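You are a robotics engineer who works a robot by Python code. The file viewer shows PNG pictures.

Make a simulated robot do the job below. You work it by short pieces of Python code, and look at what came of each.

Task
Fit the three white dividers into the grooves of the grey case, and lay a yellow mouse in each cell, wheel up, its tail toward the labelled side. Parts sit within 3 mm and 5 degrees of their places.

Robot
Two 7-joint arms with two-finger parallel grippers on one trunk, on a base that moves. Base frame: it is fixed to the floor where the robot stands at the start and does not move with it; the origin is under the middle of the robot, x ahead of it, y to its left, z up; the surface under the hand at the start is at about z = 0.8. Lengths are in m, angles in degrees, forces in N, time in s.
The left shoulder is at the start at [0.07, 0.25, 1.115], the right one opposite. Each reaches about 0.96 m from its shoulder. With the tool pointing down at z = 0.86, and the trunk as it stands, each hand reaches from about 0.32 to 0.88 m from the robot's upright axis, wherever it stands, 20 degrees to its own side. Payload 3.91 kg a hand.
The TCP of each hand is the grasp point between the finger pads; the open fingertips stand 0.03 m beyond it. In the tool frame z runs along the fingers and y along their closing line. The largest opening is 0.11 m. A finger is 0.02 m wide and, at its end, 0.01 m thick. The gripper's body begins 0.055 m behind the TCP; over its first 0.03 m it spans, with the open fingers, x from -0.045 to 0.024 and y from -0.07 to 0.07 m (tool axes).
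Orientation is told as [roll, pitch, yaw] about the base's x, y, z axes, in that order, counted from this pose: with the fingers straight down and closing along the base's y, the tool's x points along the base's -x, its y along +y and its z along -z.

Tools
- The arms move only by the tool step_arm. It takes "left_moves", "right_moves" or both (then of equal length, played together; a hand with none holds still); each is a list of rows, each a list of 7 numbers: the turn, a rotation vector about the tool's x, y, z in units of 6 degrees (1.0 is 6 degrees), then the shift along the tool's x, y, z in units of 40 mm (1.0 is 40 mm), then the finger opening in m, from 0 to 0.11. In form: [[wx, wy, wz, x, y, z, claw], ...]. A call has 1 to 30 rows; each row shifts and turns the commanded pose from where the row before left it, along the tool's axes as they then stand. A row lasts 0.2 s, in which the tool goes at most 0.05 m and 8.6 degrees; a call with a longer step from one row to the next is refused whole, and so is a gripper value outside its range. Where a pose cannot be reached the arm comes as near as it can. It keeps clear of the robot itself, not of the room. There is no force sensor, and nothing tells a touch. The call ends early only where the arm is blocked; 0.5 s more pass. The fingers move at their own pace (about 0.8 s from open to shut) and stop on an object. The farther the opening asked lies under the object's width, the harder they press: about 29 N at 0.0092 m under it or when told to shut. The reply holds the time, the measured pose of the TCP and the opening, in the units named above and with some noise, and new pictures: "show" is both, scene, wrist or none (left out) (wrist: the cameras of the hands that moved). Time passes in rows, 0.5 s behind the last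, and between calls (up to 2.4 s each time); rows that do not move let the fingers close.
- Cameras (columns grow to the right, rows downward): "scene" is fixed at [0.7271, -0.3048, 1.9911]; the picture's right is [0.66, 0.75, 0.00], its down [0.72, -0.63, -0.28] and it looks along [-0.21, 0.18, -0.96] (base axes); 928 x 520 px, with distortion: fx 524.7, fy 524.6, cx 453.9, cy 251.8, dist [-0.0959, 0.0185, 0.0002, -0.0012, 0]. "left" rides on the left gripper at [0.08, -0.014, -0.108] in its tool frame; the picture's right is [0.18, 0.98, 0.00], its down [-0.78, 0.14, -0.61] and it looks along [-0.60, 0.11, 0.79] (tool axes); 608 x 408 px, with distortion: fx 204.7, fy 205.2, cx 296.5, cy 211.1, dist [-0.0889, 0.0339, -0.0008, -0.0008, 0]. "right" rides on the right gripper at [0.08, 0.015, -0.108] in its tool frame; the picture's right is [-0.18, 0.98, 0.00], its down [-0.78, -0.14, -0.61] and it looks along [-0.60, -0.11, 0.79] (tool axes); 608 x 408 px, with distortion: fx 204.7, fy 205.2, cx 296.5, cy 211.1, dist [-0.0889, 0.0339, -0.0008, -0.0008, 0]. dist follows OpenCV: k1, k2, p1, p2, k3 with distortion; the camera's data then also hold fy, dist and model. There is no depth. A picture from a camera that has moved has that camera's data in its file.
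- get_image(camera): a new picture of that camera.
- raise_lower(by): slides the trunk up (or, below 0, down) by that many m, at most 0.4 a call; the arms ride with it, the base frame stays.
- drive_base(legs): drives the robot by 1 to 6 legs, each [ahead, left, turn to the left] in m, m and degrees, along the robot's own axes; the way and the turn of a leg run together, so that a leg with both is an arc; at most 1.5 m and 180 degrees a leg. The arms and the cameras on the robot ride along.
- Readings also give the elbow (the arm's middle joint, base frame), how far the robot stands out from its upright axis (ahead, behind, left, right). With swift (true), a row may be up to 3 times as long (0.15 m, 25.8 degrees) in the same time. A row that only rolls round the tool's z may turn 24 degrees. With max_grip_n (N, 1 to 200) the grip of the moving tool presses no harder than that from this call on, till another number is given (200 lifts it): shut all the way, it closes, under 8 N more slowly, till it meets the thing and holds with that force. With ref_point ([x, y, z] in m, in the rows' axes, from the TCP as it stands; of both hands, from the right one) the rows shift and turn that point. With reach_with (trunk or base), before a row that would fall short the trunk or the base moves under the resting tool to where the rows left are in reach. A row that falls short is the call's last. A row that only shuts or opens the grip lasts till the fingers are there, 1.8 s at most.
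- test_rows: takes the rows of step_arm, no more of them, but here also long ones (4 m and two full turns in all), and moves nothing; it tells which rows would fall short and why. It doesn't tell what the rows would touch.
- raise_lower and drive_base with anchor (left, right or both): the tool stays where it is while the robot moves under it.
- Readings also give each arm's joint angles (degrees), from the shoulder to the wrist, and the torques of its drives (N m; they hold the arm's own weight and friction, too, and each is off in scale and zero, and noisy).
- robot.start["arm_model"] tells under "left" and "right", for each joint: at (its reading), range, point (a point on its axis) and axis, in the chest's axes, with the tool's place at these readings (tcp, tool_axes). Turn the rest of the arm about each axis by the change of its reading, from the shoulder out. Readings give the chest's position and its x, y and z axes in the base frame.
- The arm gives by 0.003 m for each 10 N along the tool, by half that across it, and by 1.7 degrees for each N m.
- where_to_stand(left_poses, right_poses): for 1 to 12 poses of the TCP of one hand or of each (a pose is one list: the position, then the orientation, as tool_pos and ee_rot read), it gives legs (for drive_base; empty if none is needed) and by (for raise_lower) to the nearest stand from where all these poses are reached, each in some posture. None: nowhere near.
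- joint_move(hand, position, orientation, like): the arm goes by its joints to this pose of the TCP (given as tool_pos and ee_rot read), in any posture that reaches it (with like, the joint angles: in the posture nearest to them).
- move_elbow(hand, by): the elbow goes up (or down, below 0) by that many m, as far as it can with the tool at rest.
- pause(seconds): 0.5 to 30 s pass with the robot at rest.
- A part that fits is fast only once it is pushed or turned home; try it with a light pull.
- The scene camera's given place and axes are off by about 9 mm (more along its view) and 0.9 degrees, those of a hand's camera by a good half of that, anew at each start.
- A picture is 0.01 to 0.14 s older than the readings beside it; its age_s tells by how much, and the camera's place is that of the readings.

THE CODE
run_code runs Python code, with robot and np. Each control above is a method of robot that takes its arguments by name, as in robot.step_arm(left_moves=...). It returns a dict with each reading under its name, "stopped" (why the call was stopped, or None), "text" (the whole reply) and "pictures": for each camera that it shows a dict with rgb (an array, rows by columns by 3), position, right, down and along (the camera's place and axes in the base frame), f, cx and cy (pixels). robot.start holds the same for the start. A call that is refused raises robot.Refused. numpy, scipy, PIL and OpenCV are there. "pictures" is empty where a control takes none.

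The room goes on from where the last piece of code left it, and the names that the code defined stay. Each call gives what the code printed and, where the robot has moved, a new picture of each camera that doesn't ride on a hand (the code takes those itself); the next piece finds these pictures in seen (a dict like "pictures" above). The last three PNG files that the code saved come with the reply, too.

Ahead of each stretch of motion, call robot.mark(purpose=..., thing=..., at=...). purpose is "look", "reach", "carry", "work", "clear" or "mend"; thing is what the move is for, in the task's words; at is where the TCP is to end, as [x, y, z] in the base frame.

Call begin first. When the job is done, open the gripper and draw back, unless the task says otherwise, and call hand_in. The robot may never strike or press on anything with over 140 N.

Request:
begin()

```text
The code runs in /workdir/runs/start0.
time: 0.0
left_tool_pos: [0.549, 0.4001, 1.0724]
left_ee_rot: [0.1, -0.1, 0.0]
left_gripper_width: 0.11
left_joint angles: [84.5, 62.0, -59.8, 101.5, 92.4, -115.2, 39.3]
left_joint torques: [15.91, 1.78, 13.2, 1.43, -0.18, -0.03, 0.23]
left_elbow: [0.2775, 0.5952, 1.1068]
right_tool_pos: [0.4792, -0.1438, 1.1424]
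right_ee_rot: [0.0, 0.0, 0.0]
right_gripper_width: 0.1101
right_joint angles: [98.2, 35.8, -64.8, 110.5, -71.9, 115.2, -99.7]
right_joint torques: [19.17, -0.53, 8.13, -1.58, -0.25, 0.07, -0.2]
right_elbow: [0.4031, -0.4711, 1.1697]
trunk travel left (down, up): [-0.55, 0.39]
robot x, y, heading: [0.0003, 0.0015, 0.0]
stands out: [0.606, 0.29, 0.678, 0.549]
chest position: [0.0038, 0.0014, 1.1142]
chest axes: [[1.0, 0.0, -0.0037], [0.0, 1.0, -0.0008], [0.0037, 0.0008, 1.0]]
at 0 s; pictures: scene
```

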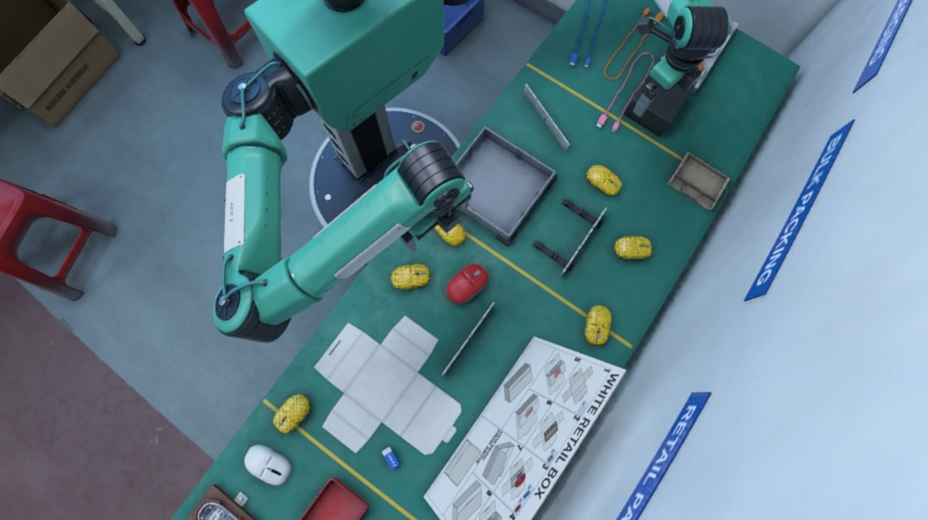

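```python
import cv2, json
from PIL import Image
print(robot.start.keys())
print(robot.start['arm_model'])
print({k:(v if k!='rgb' else v.shape) for k,v in robot.start['pictures']['scene'].items()})
def save(p,name,scale=1,crop=None):
    a=p['rgb'] if isinstance(p,dict) else p
    if crop: a=a[crop[1]:crop[3],crop[0]:crop[2]]
    if scale!=1: a=cv2.resize(a,None,fx=scale,fy=scale,interpolation=cv2.INTER_CUBIC)
    Image.fromarray(a).save(name)
P={}
for c in ['scene','left','right']:
    r=robot.get_image(camera=c)
    P[c]=r['pictures'][c]
    print({k:(v if k!='rgb' else v.shape) for k,v in P[c].items()})
print(r['text'])
save(P['scene'],'s.png',4,(420,60,740,360))
save(P['left'],'l.png',2);save(P['right'],'r.png',2)
```

```text
dict_keys(['stopped', 'text', 'time', 'left_tool_pos', 'left_ee_rot', 'left_gripper_width', 'left_joint angles', 'left_joint torques', 'left_elbow', 'right_tool_pos', 'right_ee_rot', 'right_gripper_width', 'right_joint angles', 'right_joint torques', 'right_elbow', 'trunk travel left (down, up)', 'robot x, y, heading', 'stands out', 'chest position', 'chest axes', 'pictures', 'arm_model'])
{'left': {'at': [84.48, 62.04, -59.79, 101.46, 92.45, -115.21, 39.25], 'range': [[-66.0, 170.0], [-23.0, 147.0], [-147.0, 147.0], [2.0, 144.0], [-164.0, 164.0], [-115.0, 115.0], [-172.0, 172.0]], 'point': [[0.0658, 0.1735, 0.0007], [0.0658, 0.2491, 0.0008], [0.1219, 0.3551, -0.0043], [0.2687, 0.5943, -0.0077], [0.3637, 0.5422, 0.0441], [0.5392, 0.398, 0.1523], [0.5396, 0.3981, 0.0973]], 'axis': [[0.0, -1.0, -0.0008], [0.0925, -0.0008, 0.9957], [-0.4669, -0.8833, 0.0427], [0.3626, -0.2352, -0.9018], [-0.6978, 0.573, -0.4299], [-0.6327, -0.7744, -0.0051], [-0.0067, -0.0011, 1.0]], 'slides': [False, False, False, False, False, False, False], 'tcp': [0.5405, 0.3982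, -0.0377], 'tool_axes': [[-1.0, 0.0, -0.0067], [0.0, 1.0, 0.0011], [0.0067, 0.0011, -1.0]]}, 'right': {'at': [98.24, 35.79, -64.76, 110.51, -71.94, 115.17, -99.71], 'range': [[-66.0, 170.0], [-23.0, 147.0], [-147.0, 147.0], [2.0, 144.0], [-164.0, 164.0], [-115.0, 115.0], [-172.0, 172.0]], 'point': [[0.0658, -0.1753, 0.0004], [0.0658, -0.2509, 0.0004], [0.1621, -0.3211, 0.0146], [0.396, -0.4702, 0.0579], [0.432, -0.3704, 0.1142], [0.4698, -0.146, 0.2216], [0.4702, -0.146, 0.1666]], 'axis': [[0.0, -1.0, -0.0008], [0.147, 0.0008, -0.9891], [0.8024, -0.5849, 0.1188], [-0.3797, -0.3466, 0.8577], [0.1502, 0.8918, 0.4268], [-0.9856, 0.1691, -0.0064], [0.0066, 0.0006, -1.0]], 'slides': [False, False, False, False, False, False, False], 'tcp': [0.4711, -0.1459, 0.0316], 'tool_axes': [[-1.0, 0.0003, -0.0066], [0.0003, 1.0, 0.0006], [0.0066, 0.0006, -1.0]]}}
{'position': array([ 0.7271, -0.3048,  1.9911]), 'right': array([0.6596, 0.7516, 0.    ]), 'down': array([ 0.7218, -0.6334, -0.2791]), 'along': array([-0.2098,  0.1841, -0.9603]), 'f': 524.7, 'cx': 453.9, 'cy': 251.8, 'fy': 524.6, 'dist': array([-0.0959,  0.0185,  0.0002, -0.0012,  0.    ]), 'model': 'radial', 'age_s': 0.03, 'rgb': (520, 928, 3)}
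{'position': array([ 0.7271, -0.3048,  1.9911]), 'right': array([0.6596, 0.7516, 0.    ]), 'down': array([ 0.7218, -0.6334, -0.2791]), 'along': array([-0.2098,  0.1841, -0.9603]), 'f': 524.7, 'cx': 453.9, 'cy': 251.8, 'fy': 524.6, 'dist': array([-0.0959,  0.0185,  0.0002, -0.0012,  0.    ]), 'model': 'radial', 'age_s': 0.03, 'rgb': (520, 928, 3)}
{'position': array([0.4676, 0.3842, 1.1788]), 'right': array([-1.773e-01,  9.842e-01, -1.000e-04]), 'down': array([0.7767, 0.14  , 0.6141]), 'along': array([ 0.6043,  0.1088, -0.7893]), 'f': 204.7, 'cx': 296.5, 'cy': 211.1, 'fy': 205.2, 'dist': array([-0.0889,  0.0339, -0.0008, -0.0008,  0.    ]), 'model': 'radial', 'age_s': 0.041, 'rgb': (408, 608, 3)}
{'position': array([ 0.3998, -0.1297,  1.2493]), 'right': array([ 1.777e-01,  9.840e-01, -6.000e-04]), 'down': array([ 0.776 , -0.1397,  0.615 ]), 'along': array([ 0.6051, -0.1099, -0.7885]), 'f': 204.7, 'cx': 296.5, 'cy': 211.1, 'fy': 205.2, 'dist': array([-0.0889,  0.0339, -0.0008, -0.0008,  0.    ]), 'model': 'radial', 'age_s': 0.04, 'rgb': (408, 608, 3)}
taken
at 0 s; pictures: s.png, l.png, r.png
```

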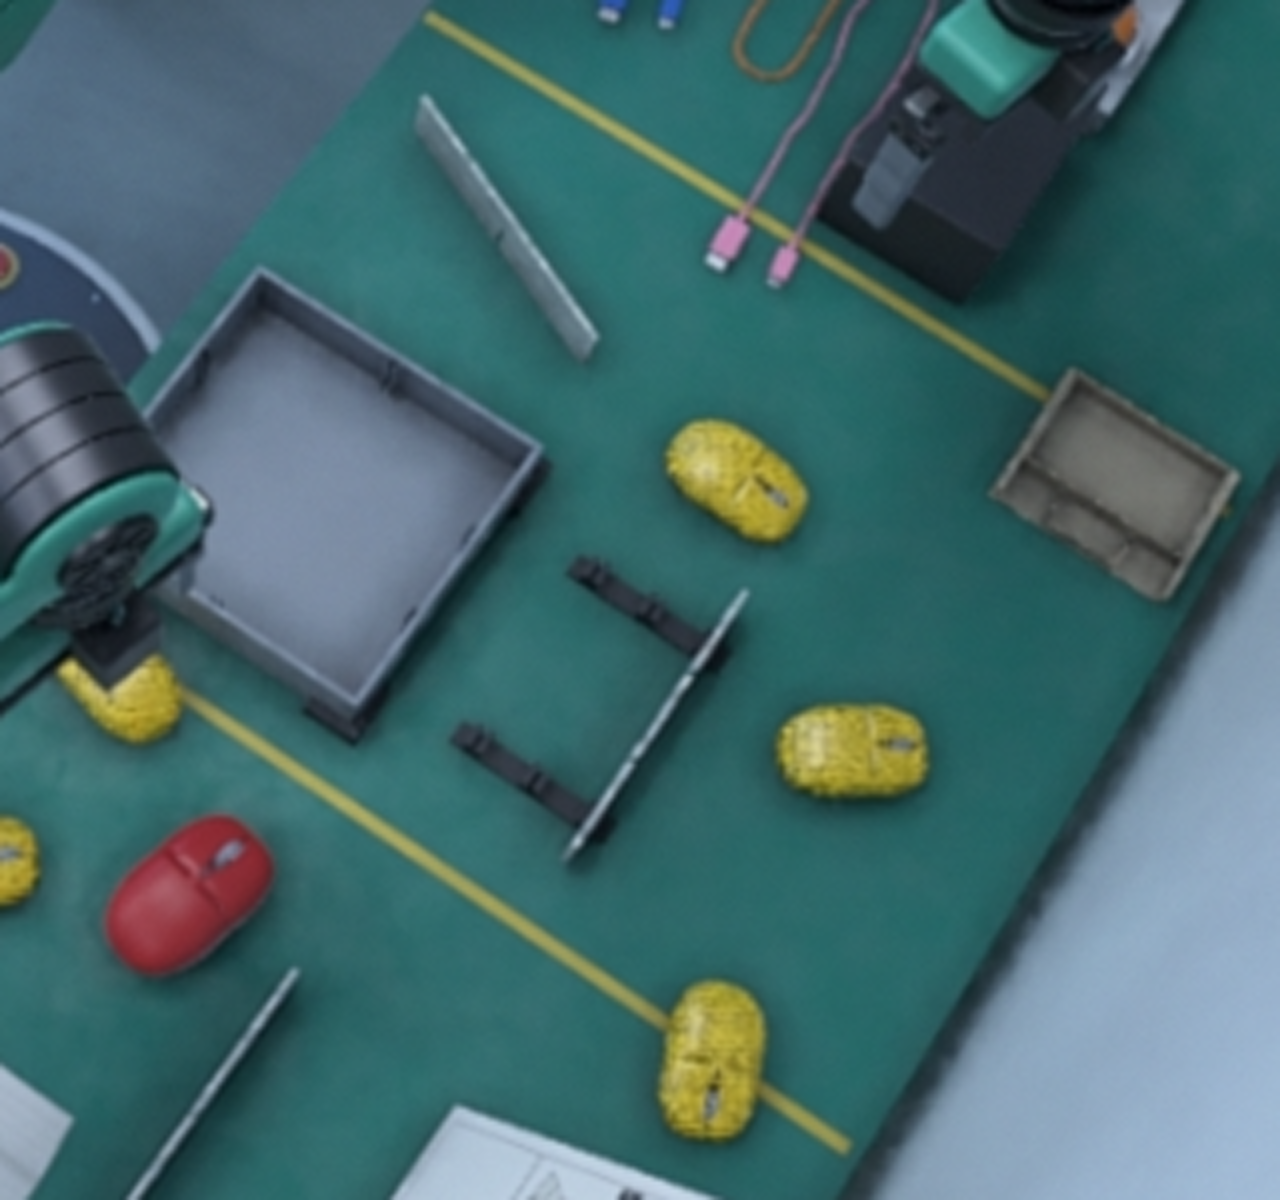

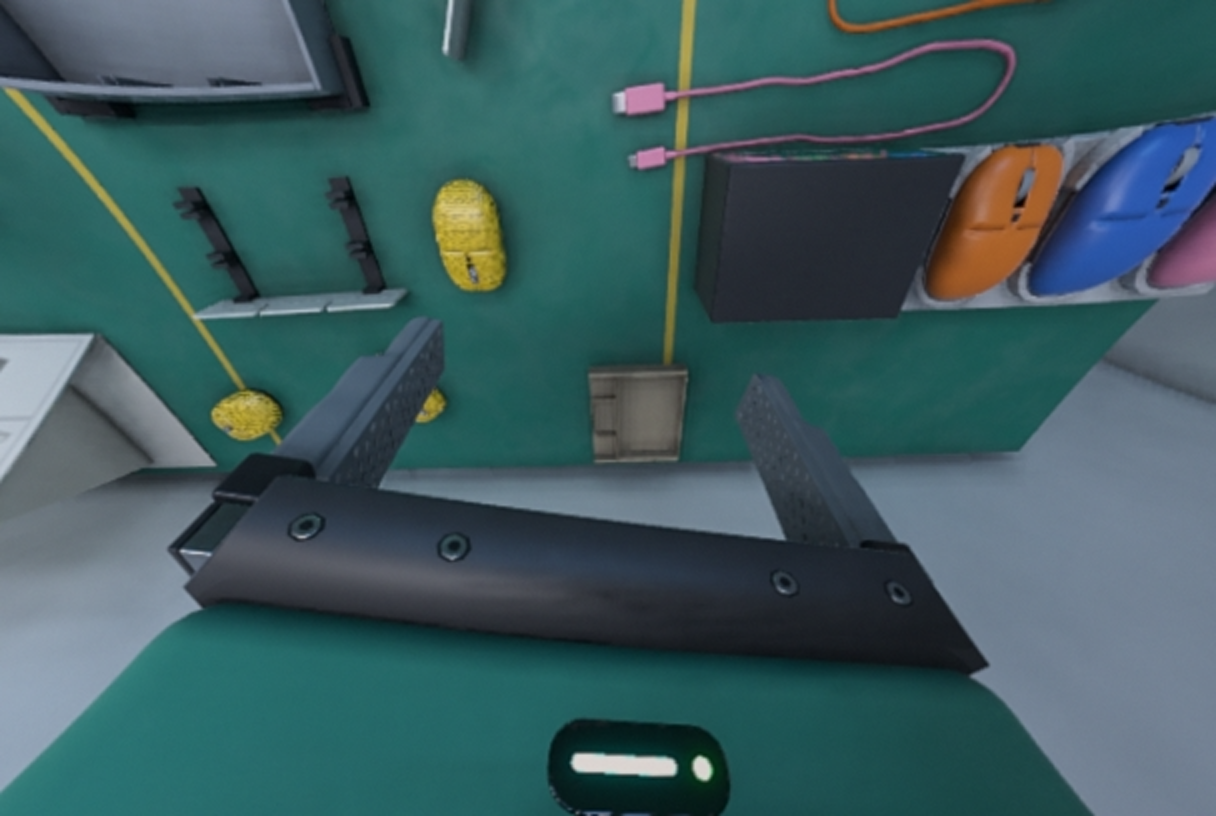

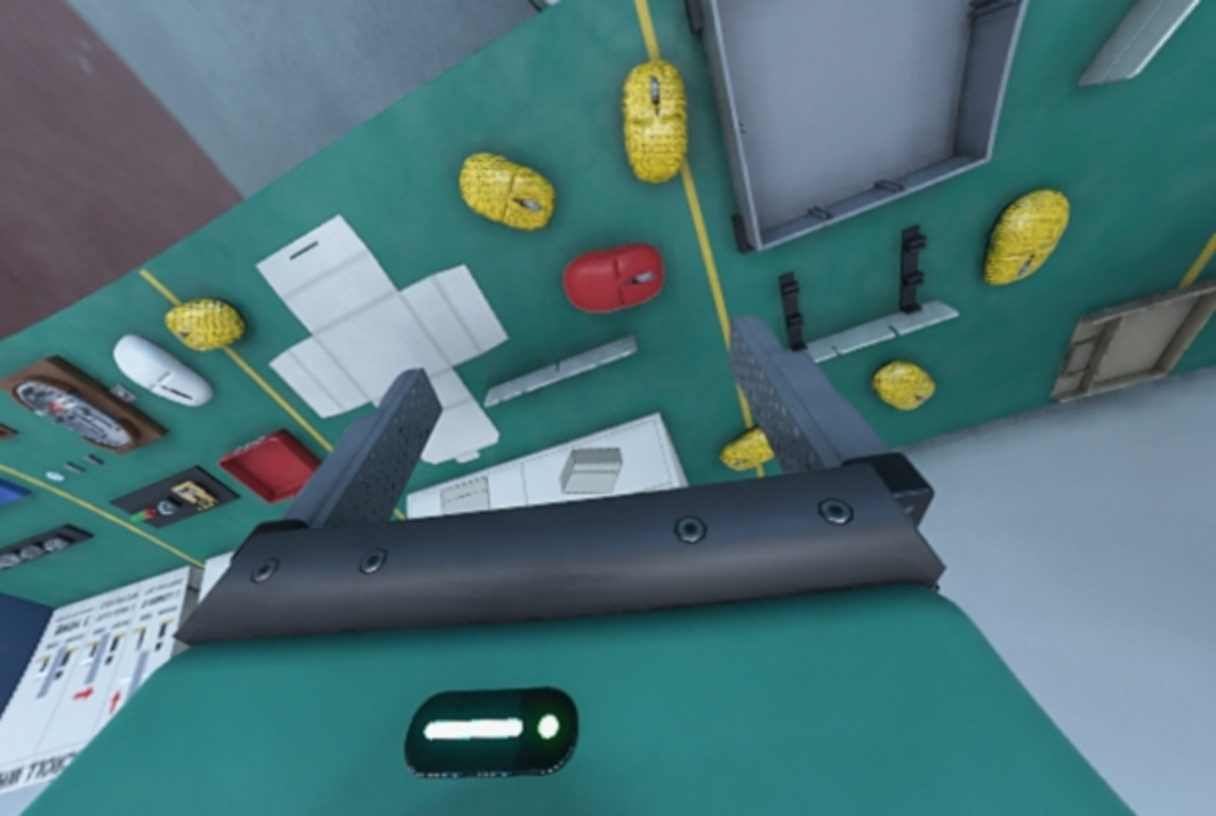

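```python
from scipy.spatial.transform import Rotation as Rot
np.set_printoptions(precision=4,suppress=True,linewidth=160)
def K(p): return np.array([[p['f'],0,p['cx']],[0,p['fy'],p['cy']],[0,0,1.]])
def Rc(p):
    M=np.array([p['right'],p['down'],p['along']],float).T
    u,s,vt=np.linalg.svd(M); return u@vt
def ray(p,uv):
    uv=np.array(uv,float).reshape(-1,1,2)
    n=cv2.undistortPointsIter(uv,K(p),np.array(p['dist'],float),None,None,(3,100,1e-9)).reshape(-1,2)
    d=np.c_[n,np.ones(len(n))]@Rc(p).T
    return d/np.linalg.norm(d,axis=1)[:,None]
def onz(p,uv,z):
    d=ray(p,uv); o=np.array(p['position'])
    r=o+d*((z-o[2])/d[:,2])[:,None]
    return r[0] if np.ndim(uv)==1 else r
def proj(p,X):
    X=np.array(X,float); sh=X.shape
    c=(X.reshape(-1,3)-np.array(p['position']))@Rc(p)
    z=np.where(c[:,2]>1e-3,c[:,2],np.nan)
    x=c[:,0]/z;y=c[:,1]/z;r2=x*x+y*y
    k1,k2,p1,p2,k3=p['dist']
    g=1+k1*r2+k2*r2*r2+k3*r2**3
    xd=x*g+2*p1*x*y+p2*(r2+2*x*x); yd=y*g+p1*(r2+2*y*y)+2*p2*x*y
    return np.stack([p['f']*xd+p['cx'],p['fy']*yd+p['cy']],-1).reshape(sh[:-1]+(2,))
def tri(obs):
    A=np.zeros((3,3));b=np.zeros(3)
    for p,uv in obs:
        d=ray(p,uv)[0];M=np.eye(3)-np.outer(d,d);A+=M;b+=M@np.array(p['position'])
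    X=np.linalg.solve(A,b)
    return X,[np.round(proj(p,X)-np.array(uv),1) for p,uv in obs]
def avg(cam,n=8):
    L=[robot.get_image(camera=cam)['pictures'][cam] for i in range(n)]
    p=dict(L[-1]); p['rgb']=np.clip(np.mean([l['rgb'].astype(float) for l in L],0)+.5,0,255).astype(np.uint8)
    for k in ['position','right','down','along']: p[k]=np.mean([l[k] for l in L],0)
    return p
def ortho(p,z,xr,yr,res=0.001,grid=0.05):
    # picture: up = +x, left = +y
    xs=np.arange(xr[1],xr[0],-res); ys=np.arange(yr[1],yr[0],-res)
    X,Y=np.meshgrid(xs,ys,indexing='ij')
    uv=proj(p,np.stack([X,Y,np.full_like(X,z)],-1)).astype(np.float32)
    uv=np.nan_to_num(uv,nan=-10)
    im=cv2.remap(p['rgb'],uv[...,0],uv[...,1],cv2.INTER_CUBIC)
    if grid:
        for x in np.arange(np.ceil(xr[0]/grid)*grid,xr[1],grid):
            r=int(round((xr[1]-x)/res)); cv2.line(im,(0,r),(12,r),(255,255,0),1); cv2.putText(im,'%.2f'%x,(14,r+4),0,0.4,(255,255,0),1)
        for y in np.arange(np.ceil(yr[0]/grid)*grid,yr[1],grid):
            c=int(round((yr[1]-y)/res)); cv2.line(im,(c,0),(c,12),(255,255,0),1); cv2.putText(im,'%.2f'%y,(c-16,24),0,0.4,(255,255,0),1)
    return im
def zoom(p,name,box,s=6,gamma=1.0,step=10):
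    a=p['rgb'][box[1]:box[3],box[0]:box[2]]
    a=cv2.resize(a,None,fx=s,fy=s,interpolation=cv2.INTER_CUBIC)
    if gamma!=1: a=(255*(a/255.)**gamma).astype(np.uint8)
    a=a.copy()
    for u in range((box[0]//step+1)*step,box[2],step):
        c=int((u-box[0]+.5)*s); cv2.line(a,(c,0),(c,8),(255,255,0),1); cv2.putText(a,str(u),(c-12,20),0,0.38,(255,255,0),1)
    for v in range((box[1]//step+1)*step,box[3],step):
        c=int((v-box[1]+.5)*s); cv2.line(a,(0,c),(8,c),(255,255,0),1); cv2.putText(a,str(v),(10,c+4),0,0.38,(255,255,0),1)
    if name: Image.fromarray(a).save(name)
    return a
P0={c:avg(c,10) for c in ['scene','left','right']}
save(ortho(P0['scene'],0.8,(0.2,1.0),(-0.8,0.55)),'o.png')
zoom(P0['scene'],'z1.png',(440,70,620,290),6)
zoom(P0['right'],'z2.png',(320,0,608,210),5)
```

```text
at 0 s; pictures: o.png, z1.png, z2.png
```

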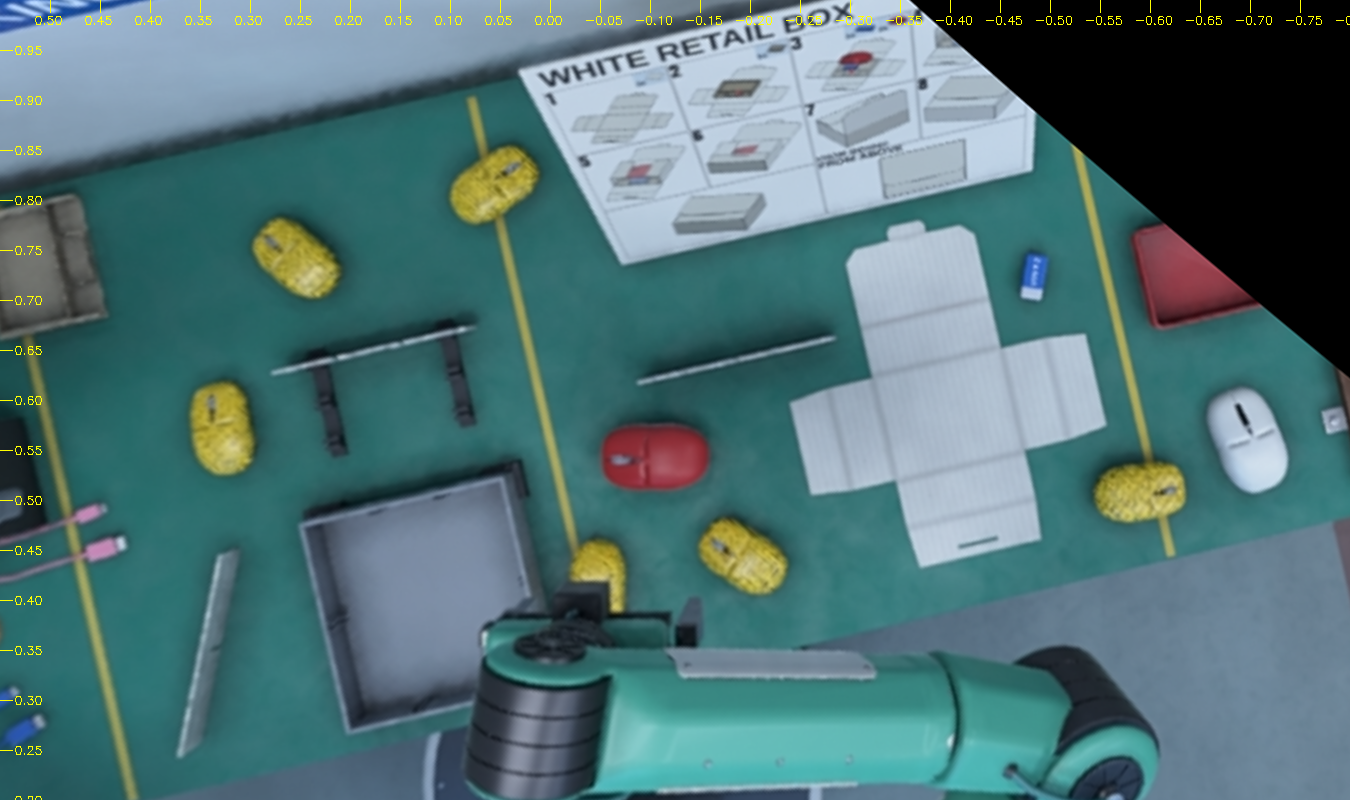

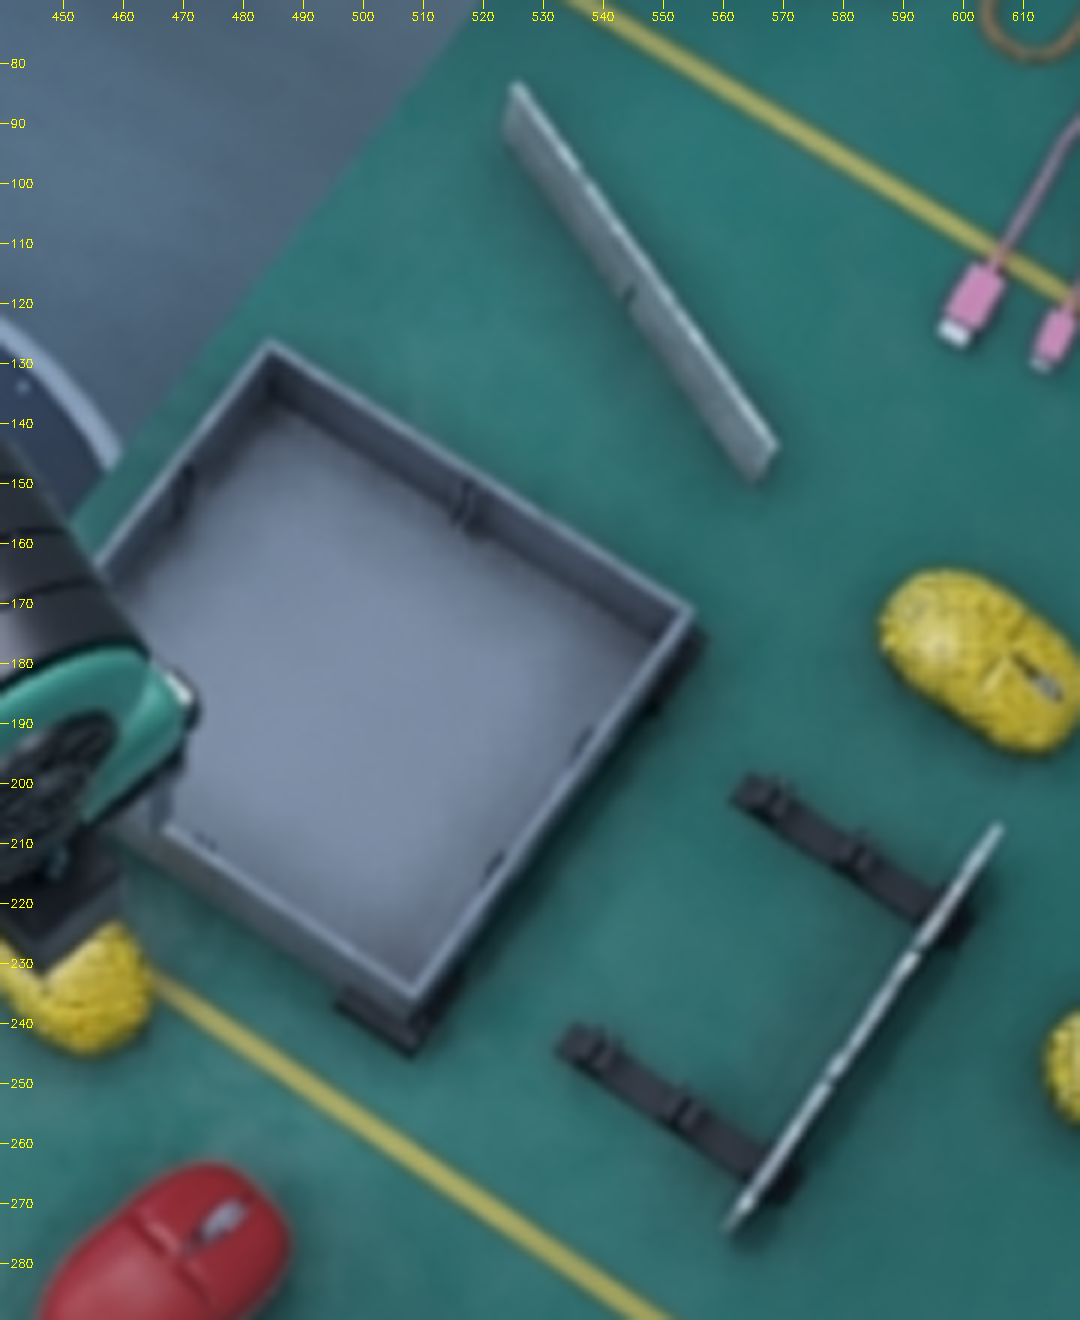

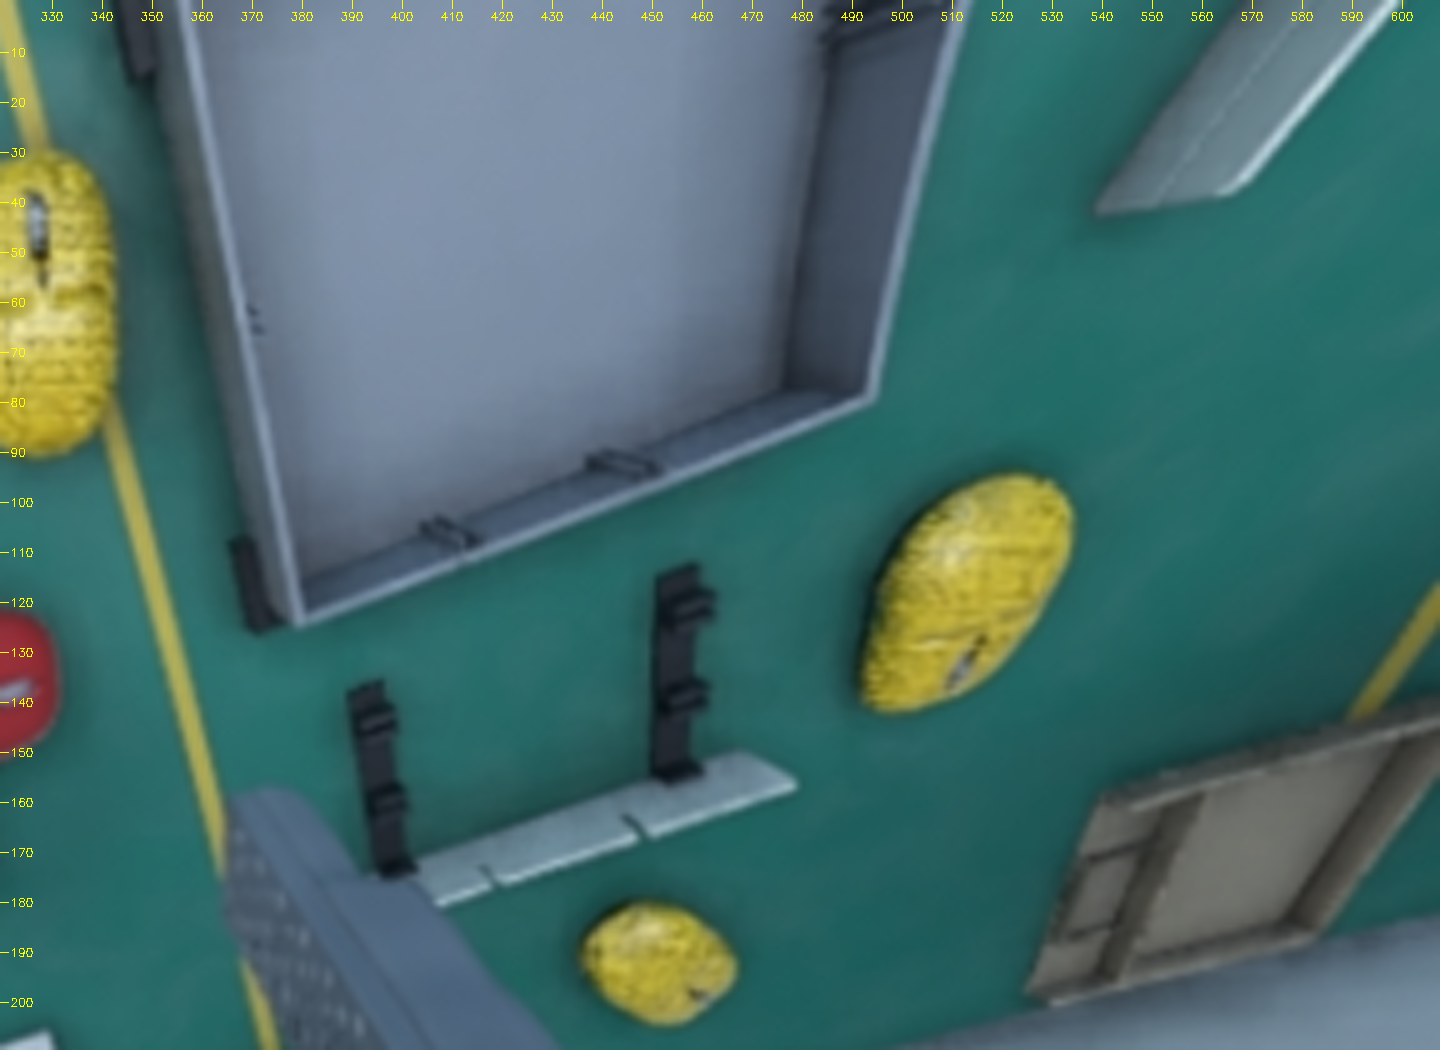

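```python
S,L0,R0=P0['scene'],P0['left'],P0['right']
zoom(L0,'z1.png',(0,0,270,230),5,0.8)
zoom(R0,'z2.png',(210,10,400,250),5,0.9)
zoom(S,'z3.png',(380,220,520,390),7,0.9)
print(tri([(S,(554.7,171)),(R0,(494.7,80))]))
print(tri([(S,(508.5,236)),(R0,(379.5,125))]))
print('B top',tri([(S,(568.3,143.8)),(R0,(566.5,37.7))]))
print('B bot',tri([(S,(565.3,149.5)),(R0,(538.5,42.3))]))
print('A top',tri([(S,(606,207)),(R0,(479,156.5))]))
```

```text
(array([0.4872, 0.2293, 0.8274]), [array([-0.6,  3.9]), array([ 7.7, -4.5])])
(array([0.5325, 0.022 , 0.8437]), [array([-3.5,  4. ]), array([ 6.6, -1. ])])
B top (array([0.4544, 0.3154, 0.8159]), [array([0. , 3.4]), array([11.7, -7.9])])
B bot (array([0.4529, 0.3163, 0.7779]), [array([-0.1,  4. ]), array([10.9, -7.6])])
A top (array([0.6352, 0.2504, 0.8372]), [array([-1.4,  4.3]), array([ 6.1, -1.9])])
at 0 s; pictures: z1.png, z2.png, z3.png
```

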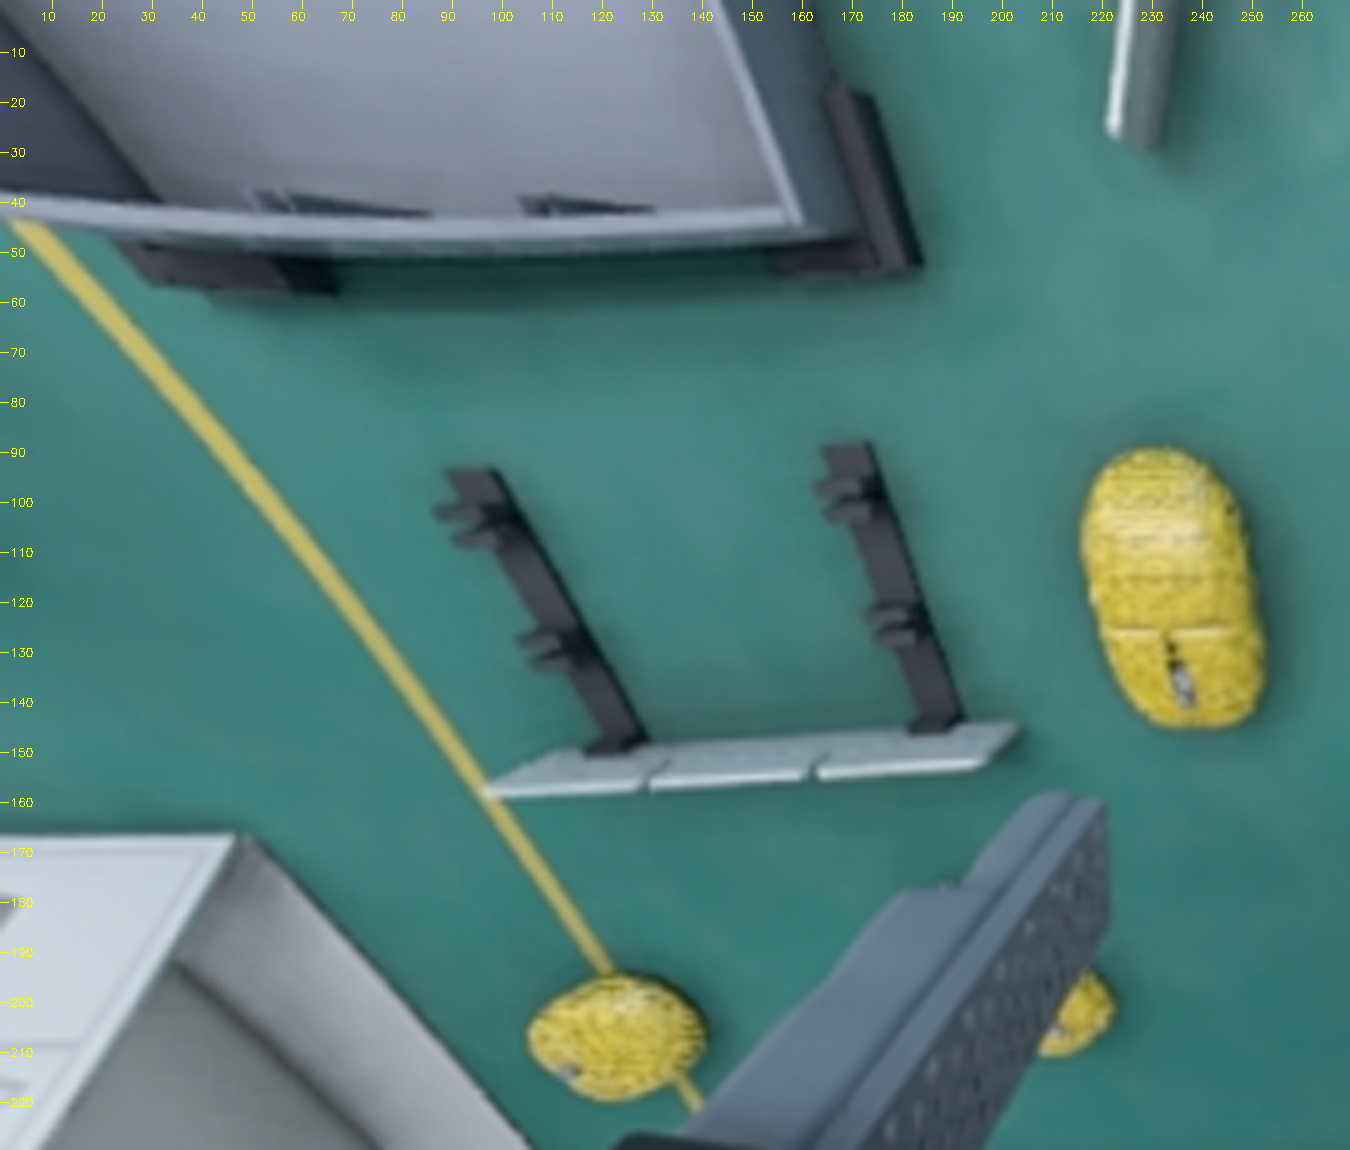

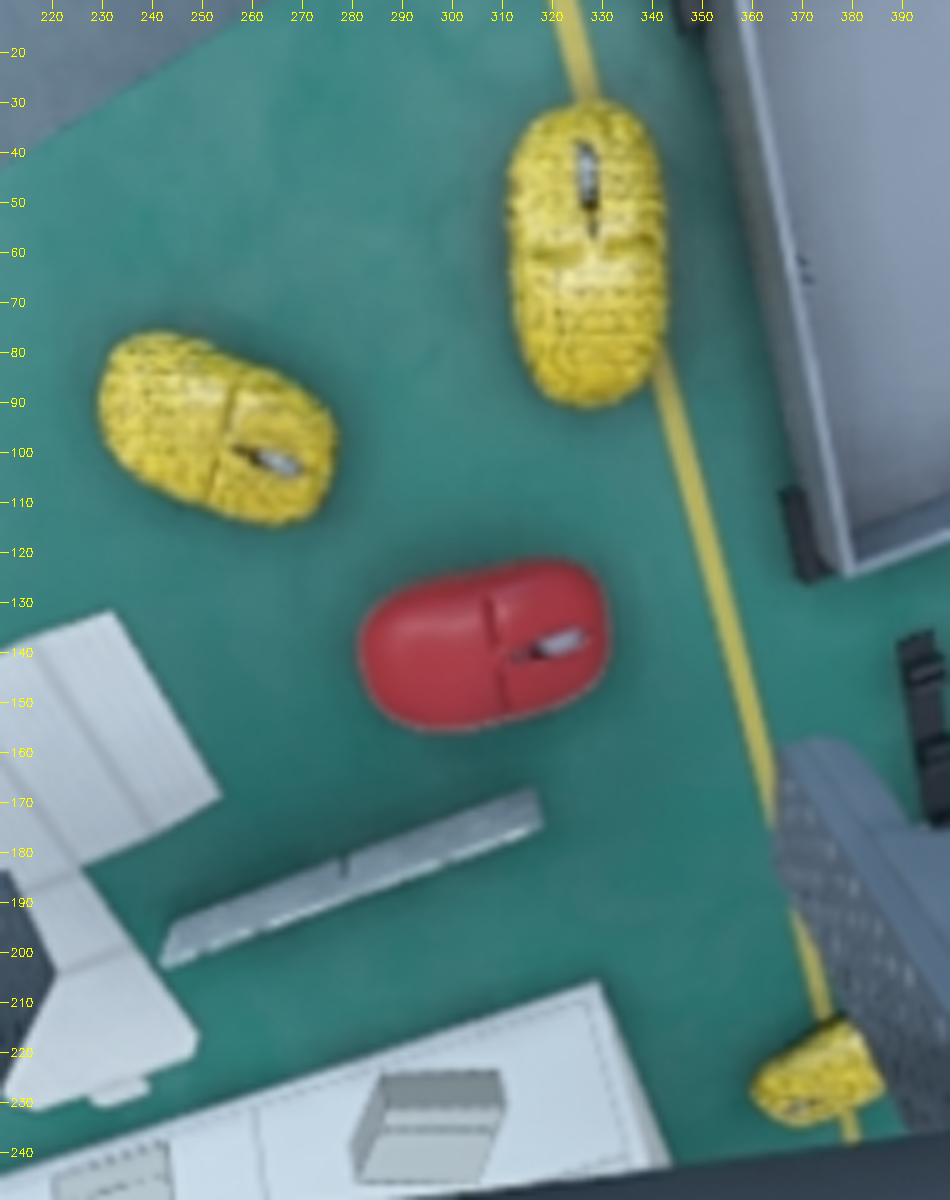

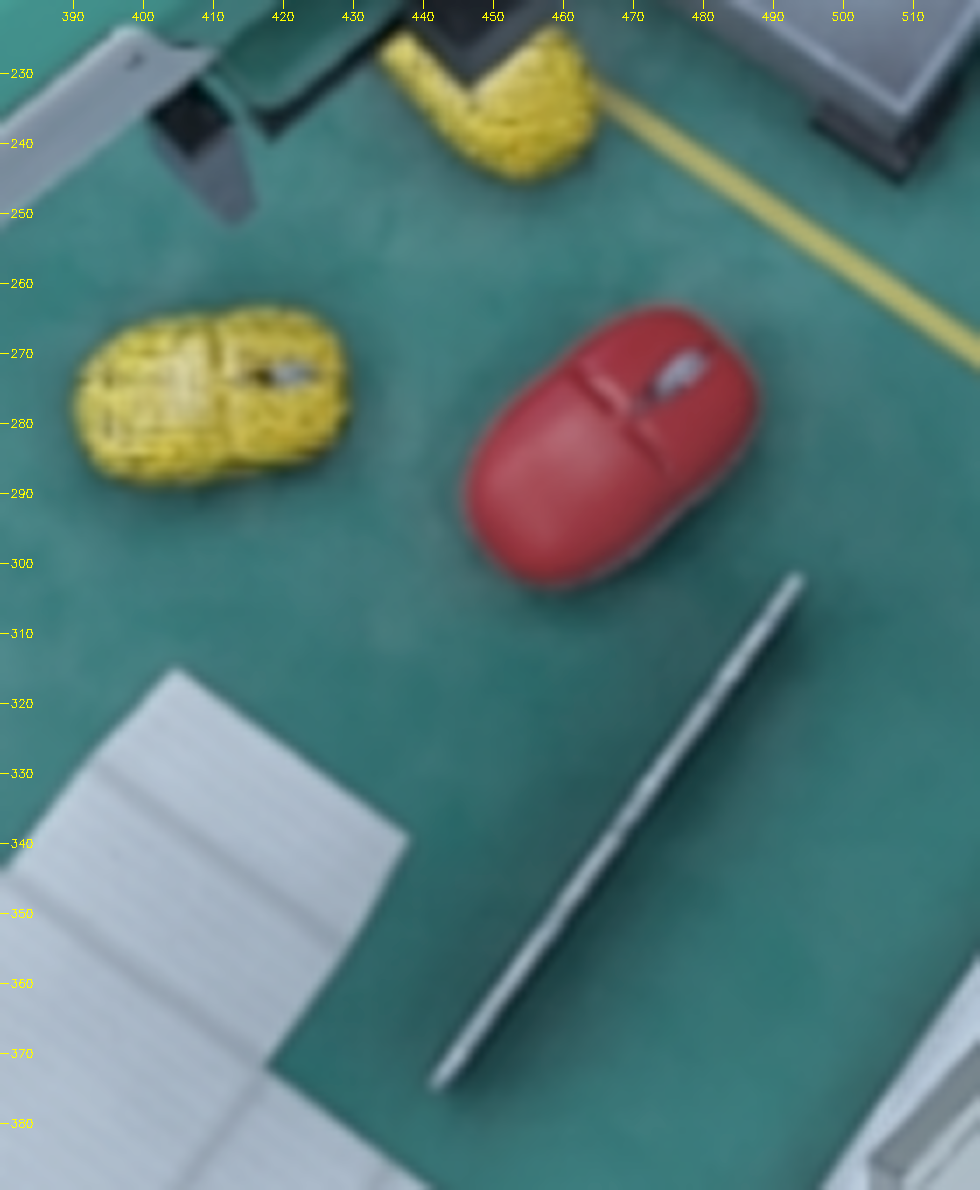

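```python
R_DOWN=np.diag([-1.,1,-1])
def Rtool(rpy): return Rot.from_euler('xyz',rpy,degrees=True).as_matrix()@R_DOWN
def rpy_of(R): return Rot.from_matrix(R@R_DOWN).as_euler('xyz',degrees=True)
st=robot.start
r=robot.get_image(camera='left'); print(r.keys())
for h,p in (('left',L0),('right',R0)):
    Rt=Rtool(st[h+'_ee_rot']); t=np.array(st[h+'_tool_pos'])
    print(h,'cam in tool',Rt.T@(p['position']-t)); print(Rt.T@Rc(p))
    pts=np.array([[x,y,0.03] for y in(-.055,-.065,.055,.065) for x in(-.01,.01)])
    print(proj(p,t+pts@Rt.T))
a=np.vstack([zoom(L0,None,(150,145,450,280),4,0.7),zoom(R0,None,(150,145,450,280),4,0.7)])
save(a,'z1.png')
t=robot.test_rows(left_moves=[[0,0,10,1,0,0,0.11]])
print(t)
```

```text
dict_keys(['stopped', 'text', 'taken', 'pictures'])
left cam in tool [ 0.0812 -0.0157 -0.1066]
[[ 0.1773 -0.7778 -0.603 ]
 [ 0.9842  0.1411  0.1074]
 [ 0.0015 -0.6125  0.7905]]
[[226.7611 187.7478]
 [226.1452 164.4352]
 [213.9574 185.8627]
 [212.3375 162.3341]
 [360.2705 207.8407]
 [369.3978 187.7092]
 [371.2594 209.5313]
 [381.0635 189.7275]]
right cam in tool [ 0.0794  0.0141 -0.1069]
[[-0.1777 -0.776  -0.6051]
 [ 0.9841 -0.1397 -0.1098]
 [ 0.0007 -0.615   0.7885]]
[[234.191  204.8864]
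 [225.0696 184.4347]
 [223.0928 206.6001]
 [213.2764 186.4813]
 [368.6208 184.6665]
 [369.412  161.0193]
 [381.467  182.7843]
 [383.2721 158.9233]]
{'stopped': None, 'text': 'every row is in reach', 'every row is in reach': '', 'pictures': {}}
at 0 s; pictures: scene, z1.png
```

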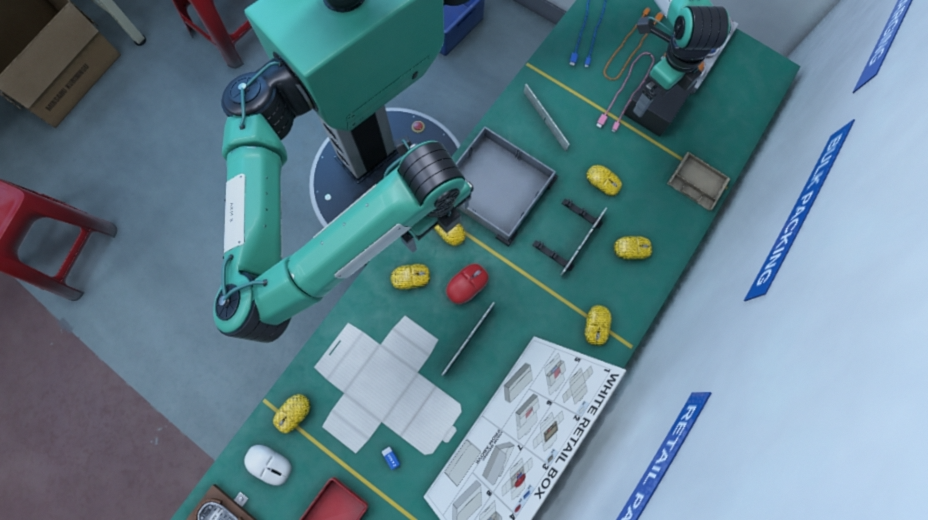

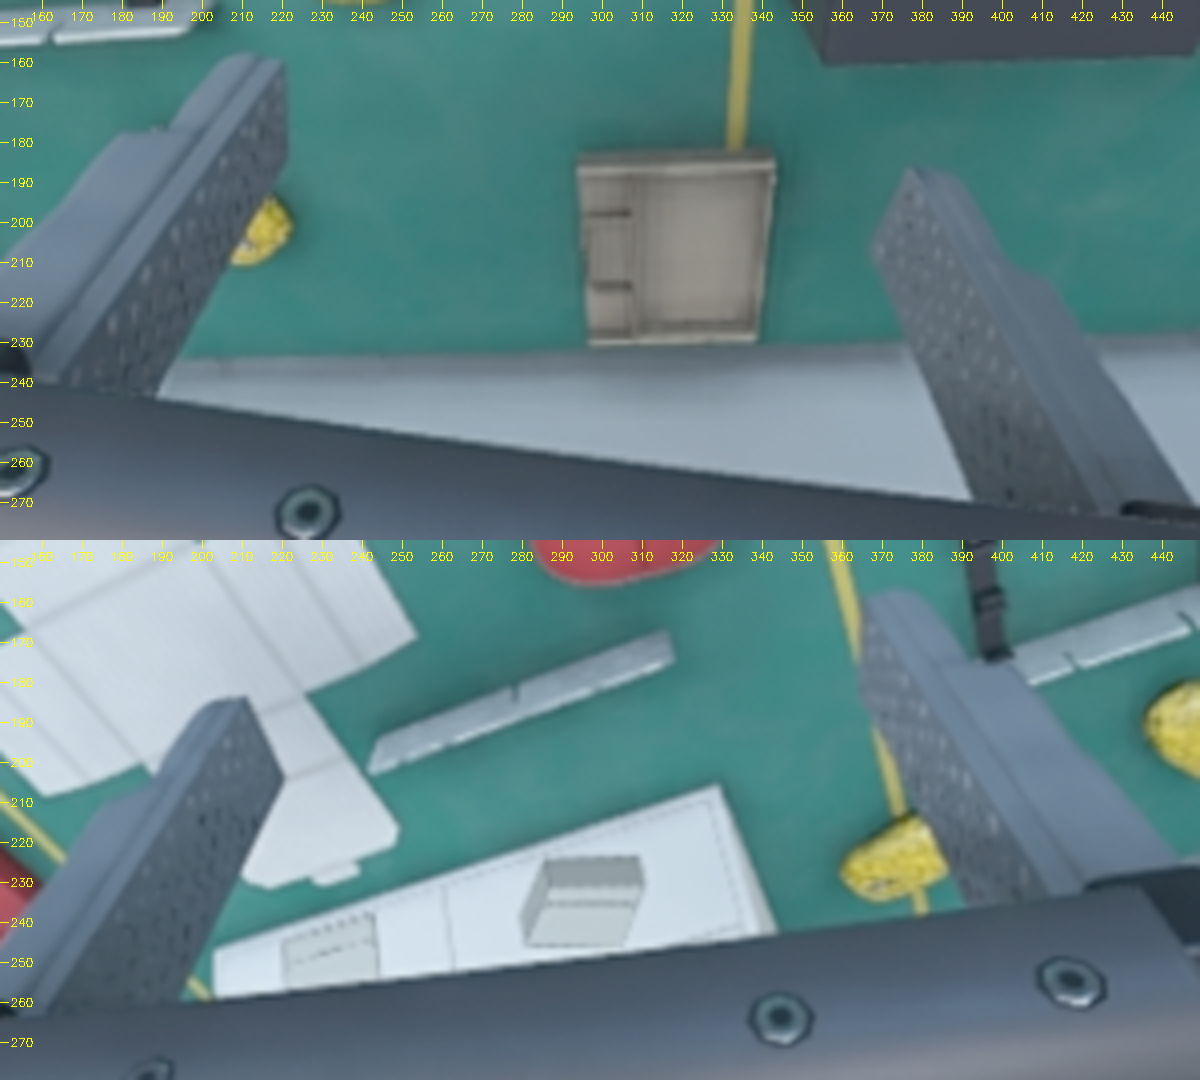

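```python
from scipy.optimize import least_squares
ps=[robot.get_image(camera='left')['pictures']['left'] for i in range(6)]
print(np.array([np.r_[p['position'],p['right']] for p in ps]))
PIC={'S':('scene',S),'L0':('left',L0),'R0':('right',R0)}
CAL={c:np.zeros(6) for c in ['scene','left','right']}
def corr(p,e):
    q=dict(p); R=Rc(p); q['position']=np.array(p['position'])+R@e[:3]
    R2=R@Rot.from_rotvec(e[3:]).as_matrix(); q['right'],q['down'],q['along']=R2.T
    return q
OBS={
'c2':{'S':(555,171),'R0':(494.7,80),'L0':(160,45)},
'c3':{'S':(508.5,236.3),'R0':(379.5,125.3)},
'Bt':{'S':(568.3,143.8),'R0':(566.5,37.7),'L0':(222.3,27)},
'Bb':{'S':(565.3,149.5),'R0':(538.5,42.3),'L0':(230.5,29.5)},
'At1':{'S':(606,207),'R0':(479,156.5),'L0':(195.5,152.7)},
'At2':{'S':(561,274),'L0':(96,158.3)},
'As1':{'S':(592,227.3),'R0':(448.5,167),'L0':(162,154.3)},
'As2':{'S':(577.2,251),'R0':(419,177.3),'L0':(129,156.7)},
'Ct1':{'S':(493.5,301.7),'R0':(318,175)},
'Ct2':{'S':(441.7,375),'R0':(242,203)},
'f1':{'S':(404.5,315),'R0':(233,131.7)},
'f2':{'S':(438,339.3),'R0':(254,169)},
'w5':{'S':(421,273),'R0':(265.5,102)},
'wr':{'S':(477,272.5),'R0':(322,138)},
'w1':{'S':(614,183.5),'R0':(512,134),'L0':(236.3,136.5)},
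'k1':{'S':(561.3,202.3),'R0':(450.5,114.7),'L0':(163.7,88.7)},
'k2':{'S':(532.3,244.2),'R0':(389,137.7),'L0':(88.7,93.3)},
'sign':{'S':(534.5,336.3),'R0':(329.5,205.7),'L0':(47,166.3)},
'pk':{'S':(598.8,124.8),'L0':(310.5,51)},
}
def BA(OBS,PIC,verbose=True,extra=None):
    names=list(OBS); cams=['scene','left','right']
    X0=[tri([(corr(PIC[k][1],CAL[PIC[k][0]]),uv) for k,uv in OBS[n].items()])[0] for n in names]
    sig={'scene':np.r_[.006,.006,.012,[np.radians(.6)]*3],'left':np.r_[[.003]*3,[np.radians(.35)]*3]}; sig['right']=sig['left']
    def f(x):
        E={c:x[6*i:6*i+6] for i,c in enumerate(cams)}; X=x[18:].reshape(-1,3)
        Q={k:corr(p,E[c]) for k,(c,p) in PIC.items()}
        r=[E[c]/sig[c] for c in cams]
        for n,Xn in zip(names,X):
            for k,uv in OBS[n].items(): r.append((proj(Q[k],Xn)-uv)/0.5)
        if extra: r.append(extra(dict(zip(names,X))))
        return np.concatenate(r)
    s=least_squares(f,np.r_[np.concatenate([CAL[c] for c in cams]),np.ravel(X0)],loss='soft_l1',x_scale=0.01)
    E={c:s.x[6*i:6*i+6] for i,c in enumerate(cams)}; X=dict(zip(names,s.x[18:].reshape(-1,3)))
    if verbose:
        for c in cams: print(c,E[c][:3]*1000,np.degrees(E[c][3:]))
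        for n in names: print(n,X[n],{k:tuple(np.round(proj(corr(PIC[k][1],E[PIC[k][0]]),X[n])-uv,1).tolist()) for k,uv in OBS[n].items()})
    return E,X
E,X=BA(OBS,PIC)
```

```text
[[ 0.4676  0.3842  1.1788 -0.1773  0.9842 -0.0001]
 [ 0.4676  0.3842  1.1788 -0.1773  0.9842 -0.0001]
 [ 0.4676  0.3842  1.1788 -0.1773  0.9842 -0.0001]
 [ 0.4676  0.3842  1.1788 -0.1773  0.9842 -0.0001]
 [ 0.4676  0.3842  1.1788 -0.1773  0.9842 -0.0001]
 [ 0.4676  0.3842  1.1788 -0.1773  0.9842 -0.0001]]
scene [ -2.5532  -0.3006 -15.7688] [-0.6692 -0.837   0.3181]
left [-0.788   0.0751 -0.4643] [-0.1952  0.0266  0.0119]
right [ 1.504  -0.4932  0.9325] [ 0.4365  0.0856 -0.0551]
c2 [0.4847 0.2054 0.8462] {'S': (0.1, 0.1), 'R0': (0.0, 0.2), 'L0': (0.0, -0.2)}
c3 [0.5297 0.0107 0.8435] {'S': (0.2, -0.3), 'R0': (-0.3, 0.0)}
Bt [0.4529 0.2847 0.8395] {'S': (0.1, 0.0), 'R0': (-0.0, -0.1), 'L0': (-0.0, 0.0)}
Bb [0.4521 0.2853 0.8022] {'S': (0.2, 0.8), 'R0': (0.0, -0.2), 'L0': (-0.1, 0.0)}
At1 [0.6306 0.2342 0.8427] {'S': (0.4, -0.1), 'R0': (-0.1, 0.2), 'L0': (-0.1, -0.4)}
At2 [0.6761 0.0419 0.8349] {'S': (0.7, 0.2), 'L0': (-0.1, -0.4)}
As1 [0.6444 0.1728 0.8419] {'S': (0.5, 0.1), 'R0': (-0.0, -0.4), 'L0': (-0.2, 0.0)}
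As2 [0.6611 0.1083 0.839 ] {'S': (0.7, -0.5), 'R0': (-1.2, -0.6), 'L0': (-0.1, 0.3)}
Ct1 [ 0.6194 -0.1187  0.8372] {'S': (0.0, -0.0), 'R0': (-0.0, -0.0)}
Ct2 [ 0.6641 -0.3128  0.8348] {'S': (-0.1, 0.0), 'R0': (0.1, 0.0)}
f1 [ 0.5027 -0.2872  0.7979] {'S': (0.4, 0.0), 'R0': (-0.3, -0.1)}
f2 [ 0.5961 -0.2666  0.8003] {'S': (-0.1, 0.0), 'R0': (0.1, 0.0)}
w5 [ 0.4562 -0.1974  0.8223] {'S': (-0.4, 0.0), 'R0': (0.3, 0.1)}
wr [ 0.5424 -0.0998  0.8254] {'S': (-0.2, 0.1), 'R0': (0.2, 0.0)}
w1 [0.5985 0.301  0.8248] {'S': (-0.2, -0.3), 'R0': (-0.1, -0.1), 'L0': (0.0, 0.3)}
k1 [0.5449 0.1757 0.8027] {'S': (-0.6, 0.4), 'R0': (0.4, 0.4), 'L0': (0.1, -0.2)}
k2 [0.574  0.0488 0.8018] {'S': (-0.8, 0.1), 'R0': (0.4, 0.2), 'L0': (0.1, -0.0)}
sign [ 0.7356 -0.0981  0.802 ] {'S': (-1.0, -0.3), 'R0': (-0.1, 0.1), 'L0': (0.2, 0.4)}
pk [0.4567 0.4031 0.8002] {'S': (-0.2, -0.1), 'L0': (0.0, 0.1)}
at 0 s; pictures: none, as the robot has not moved
```

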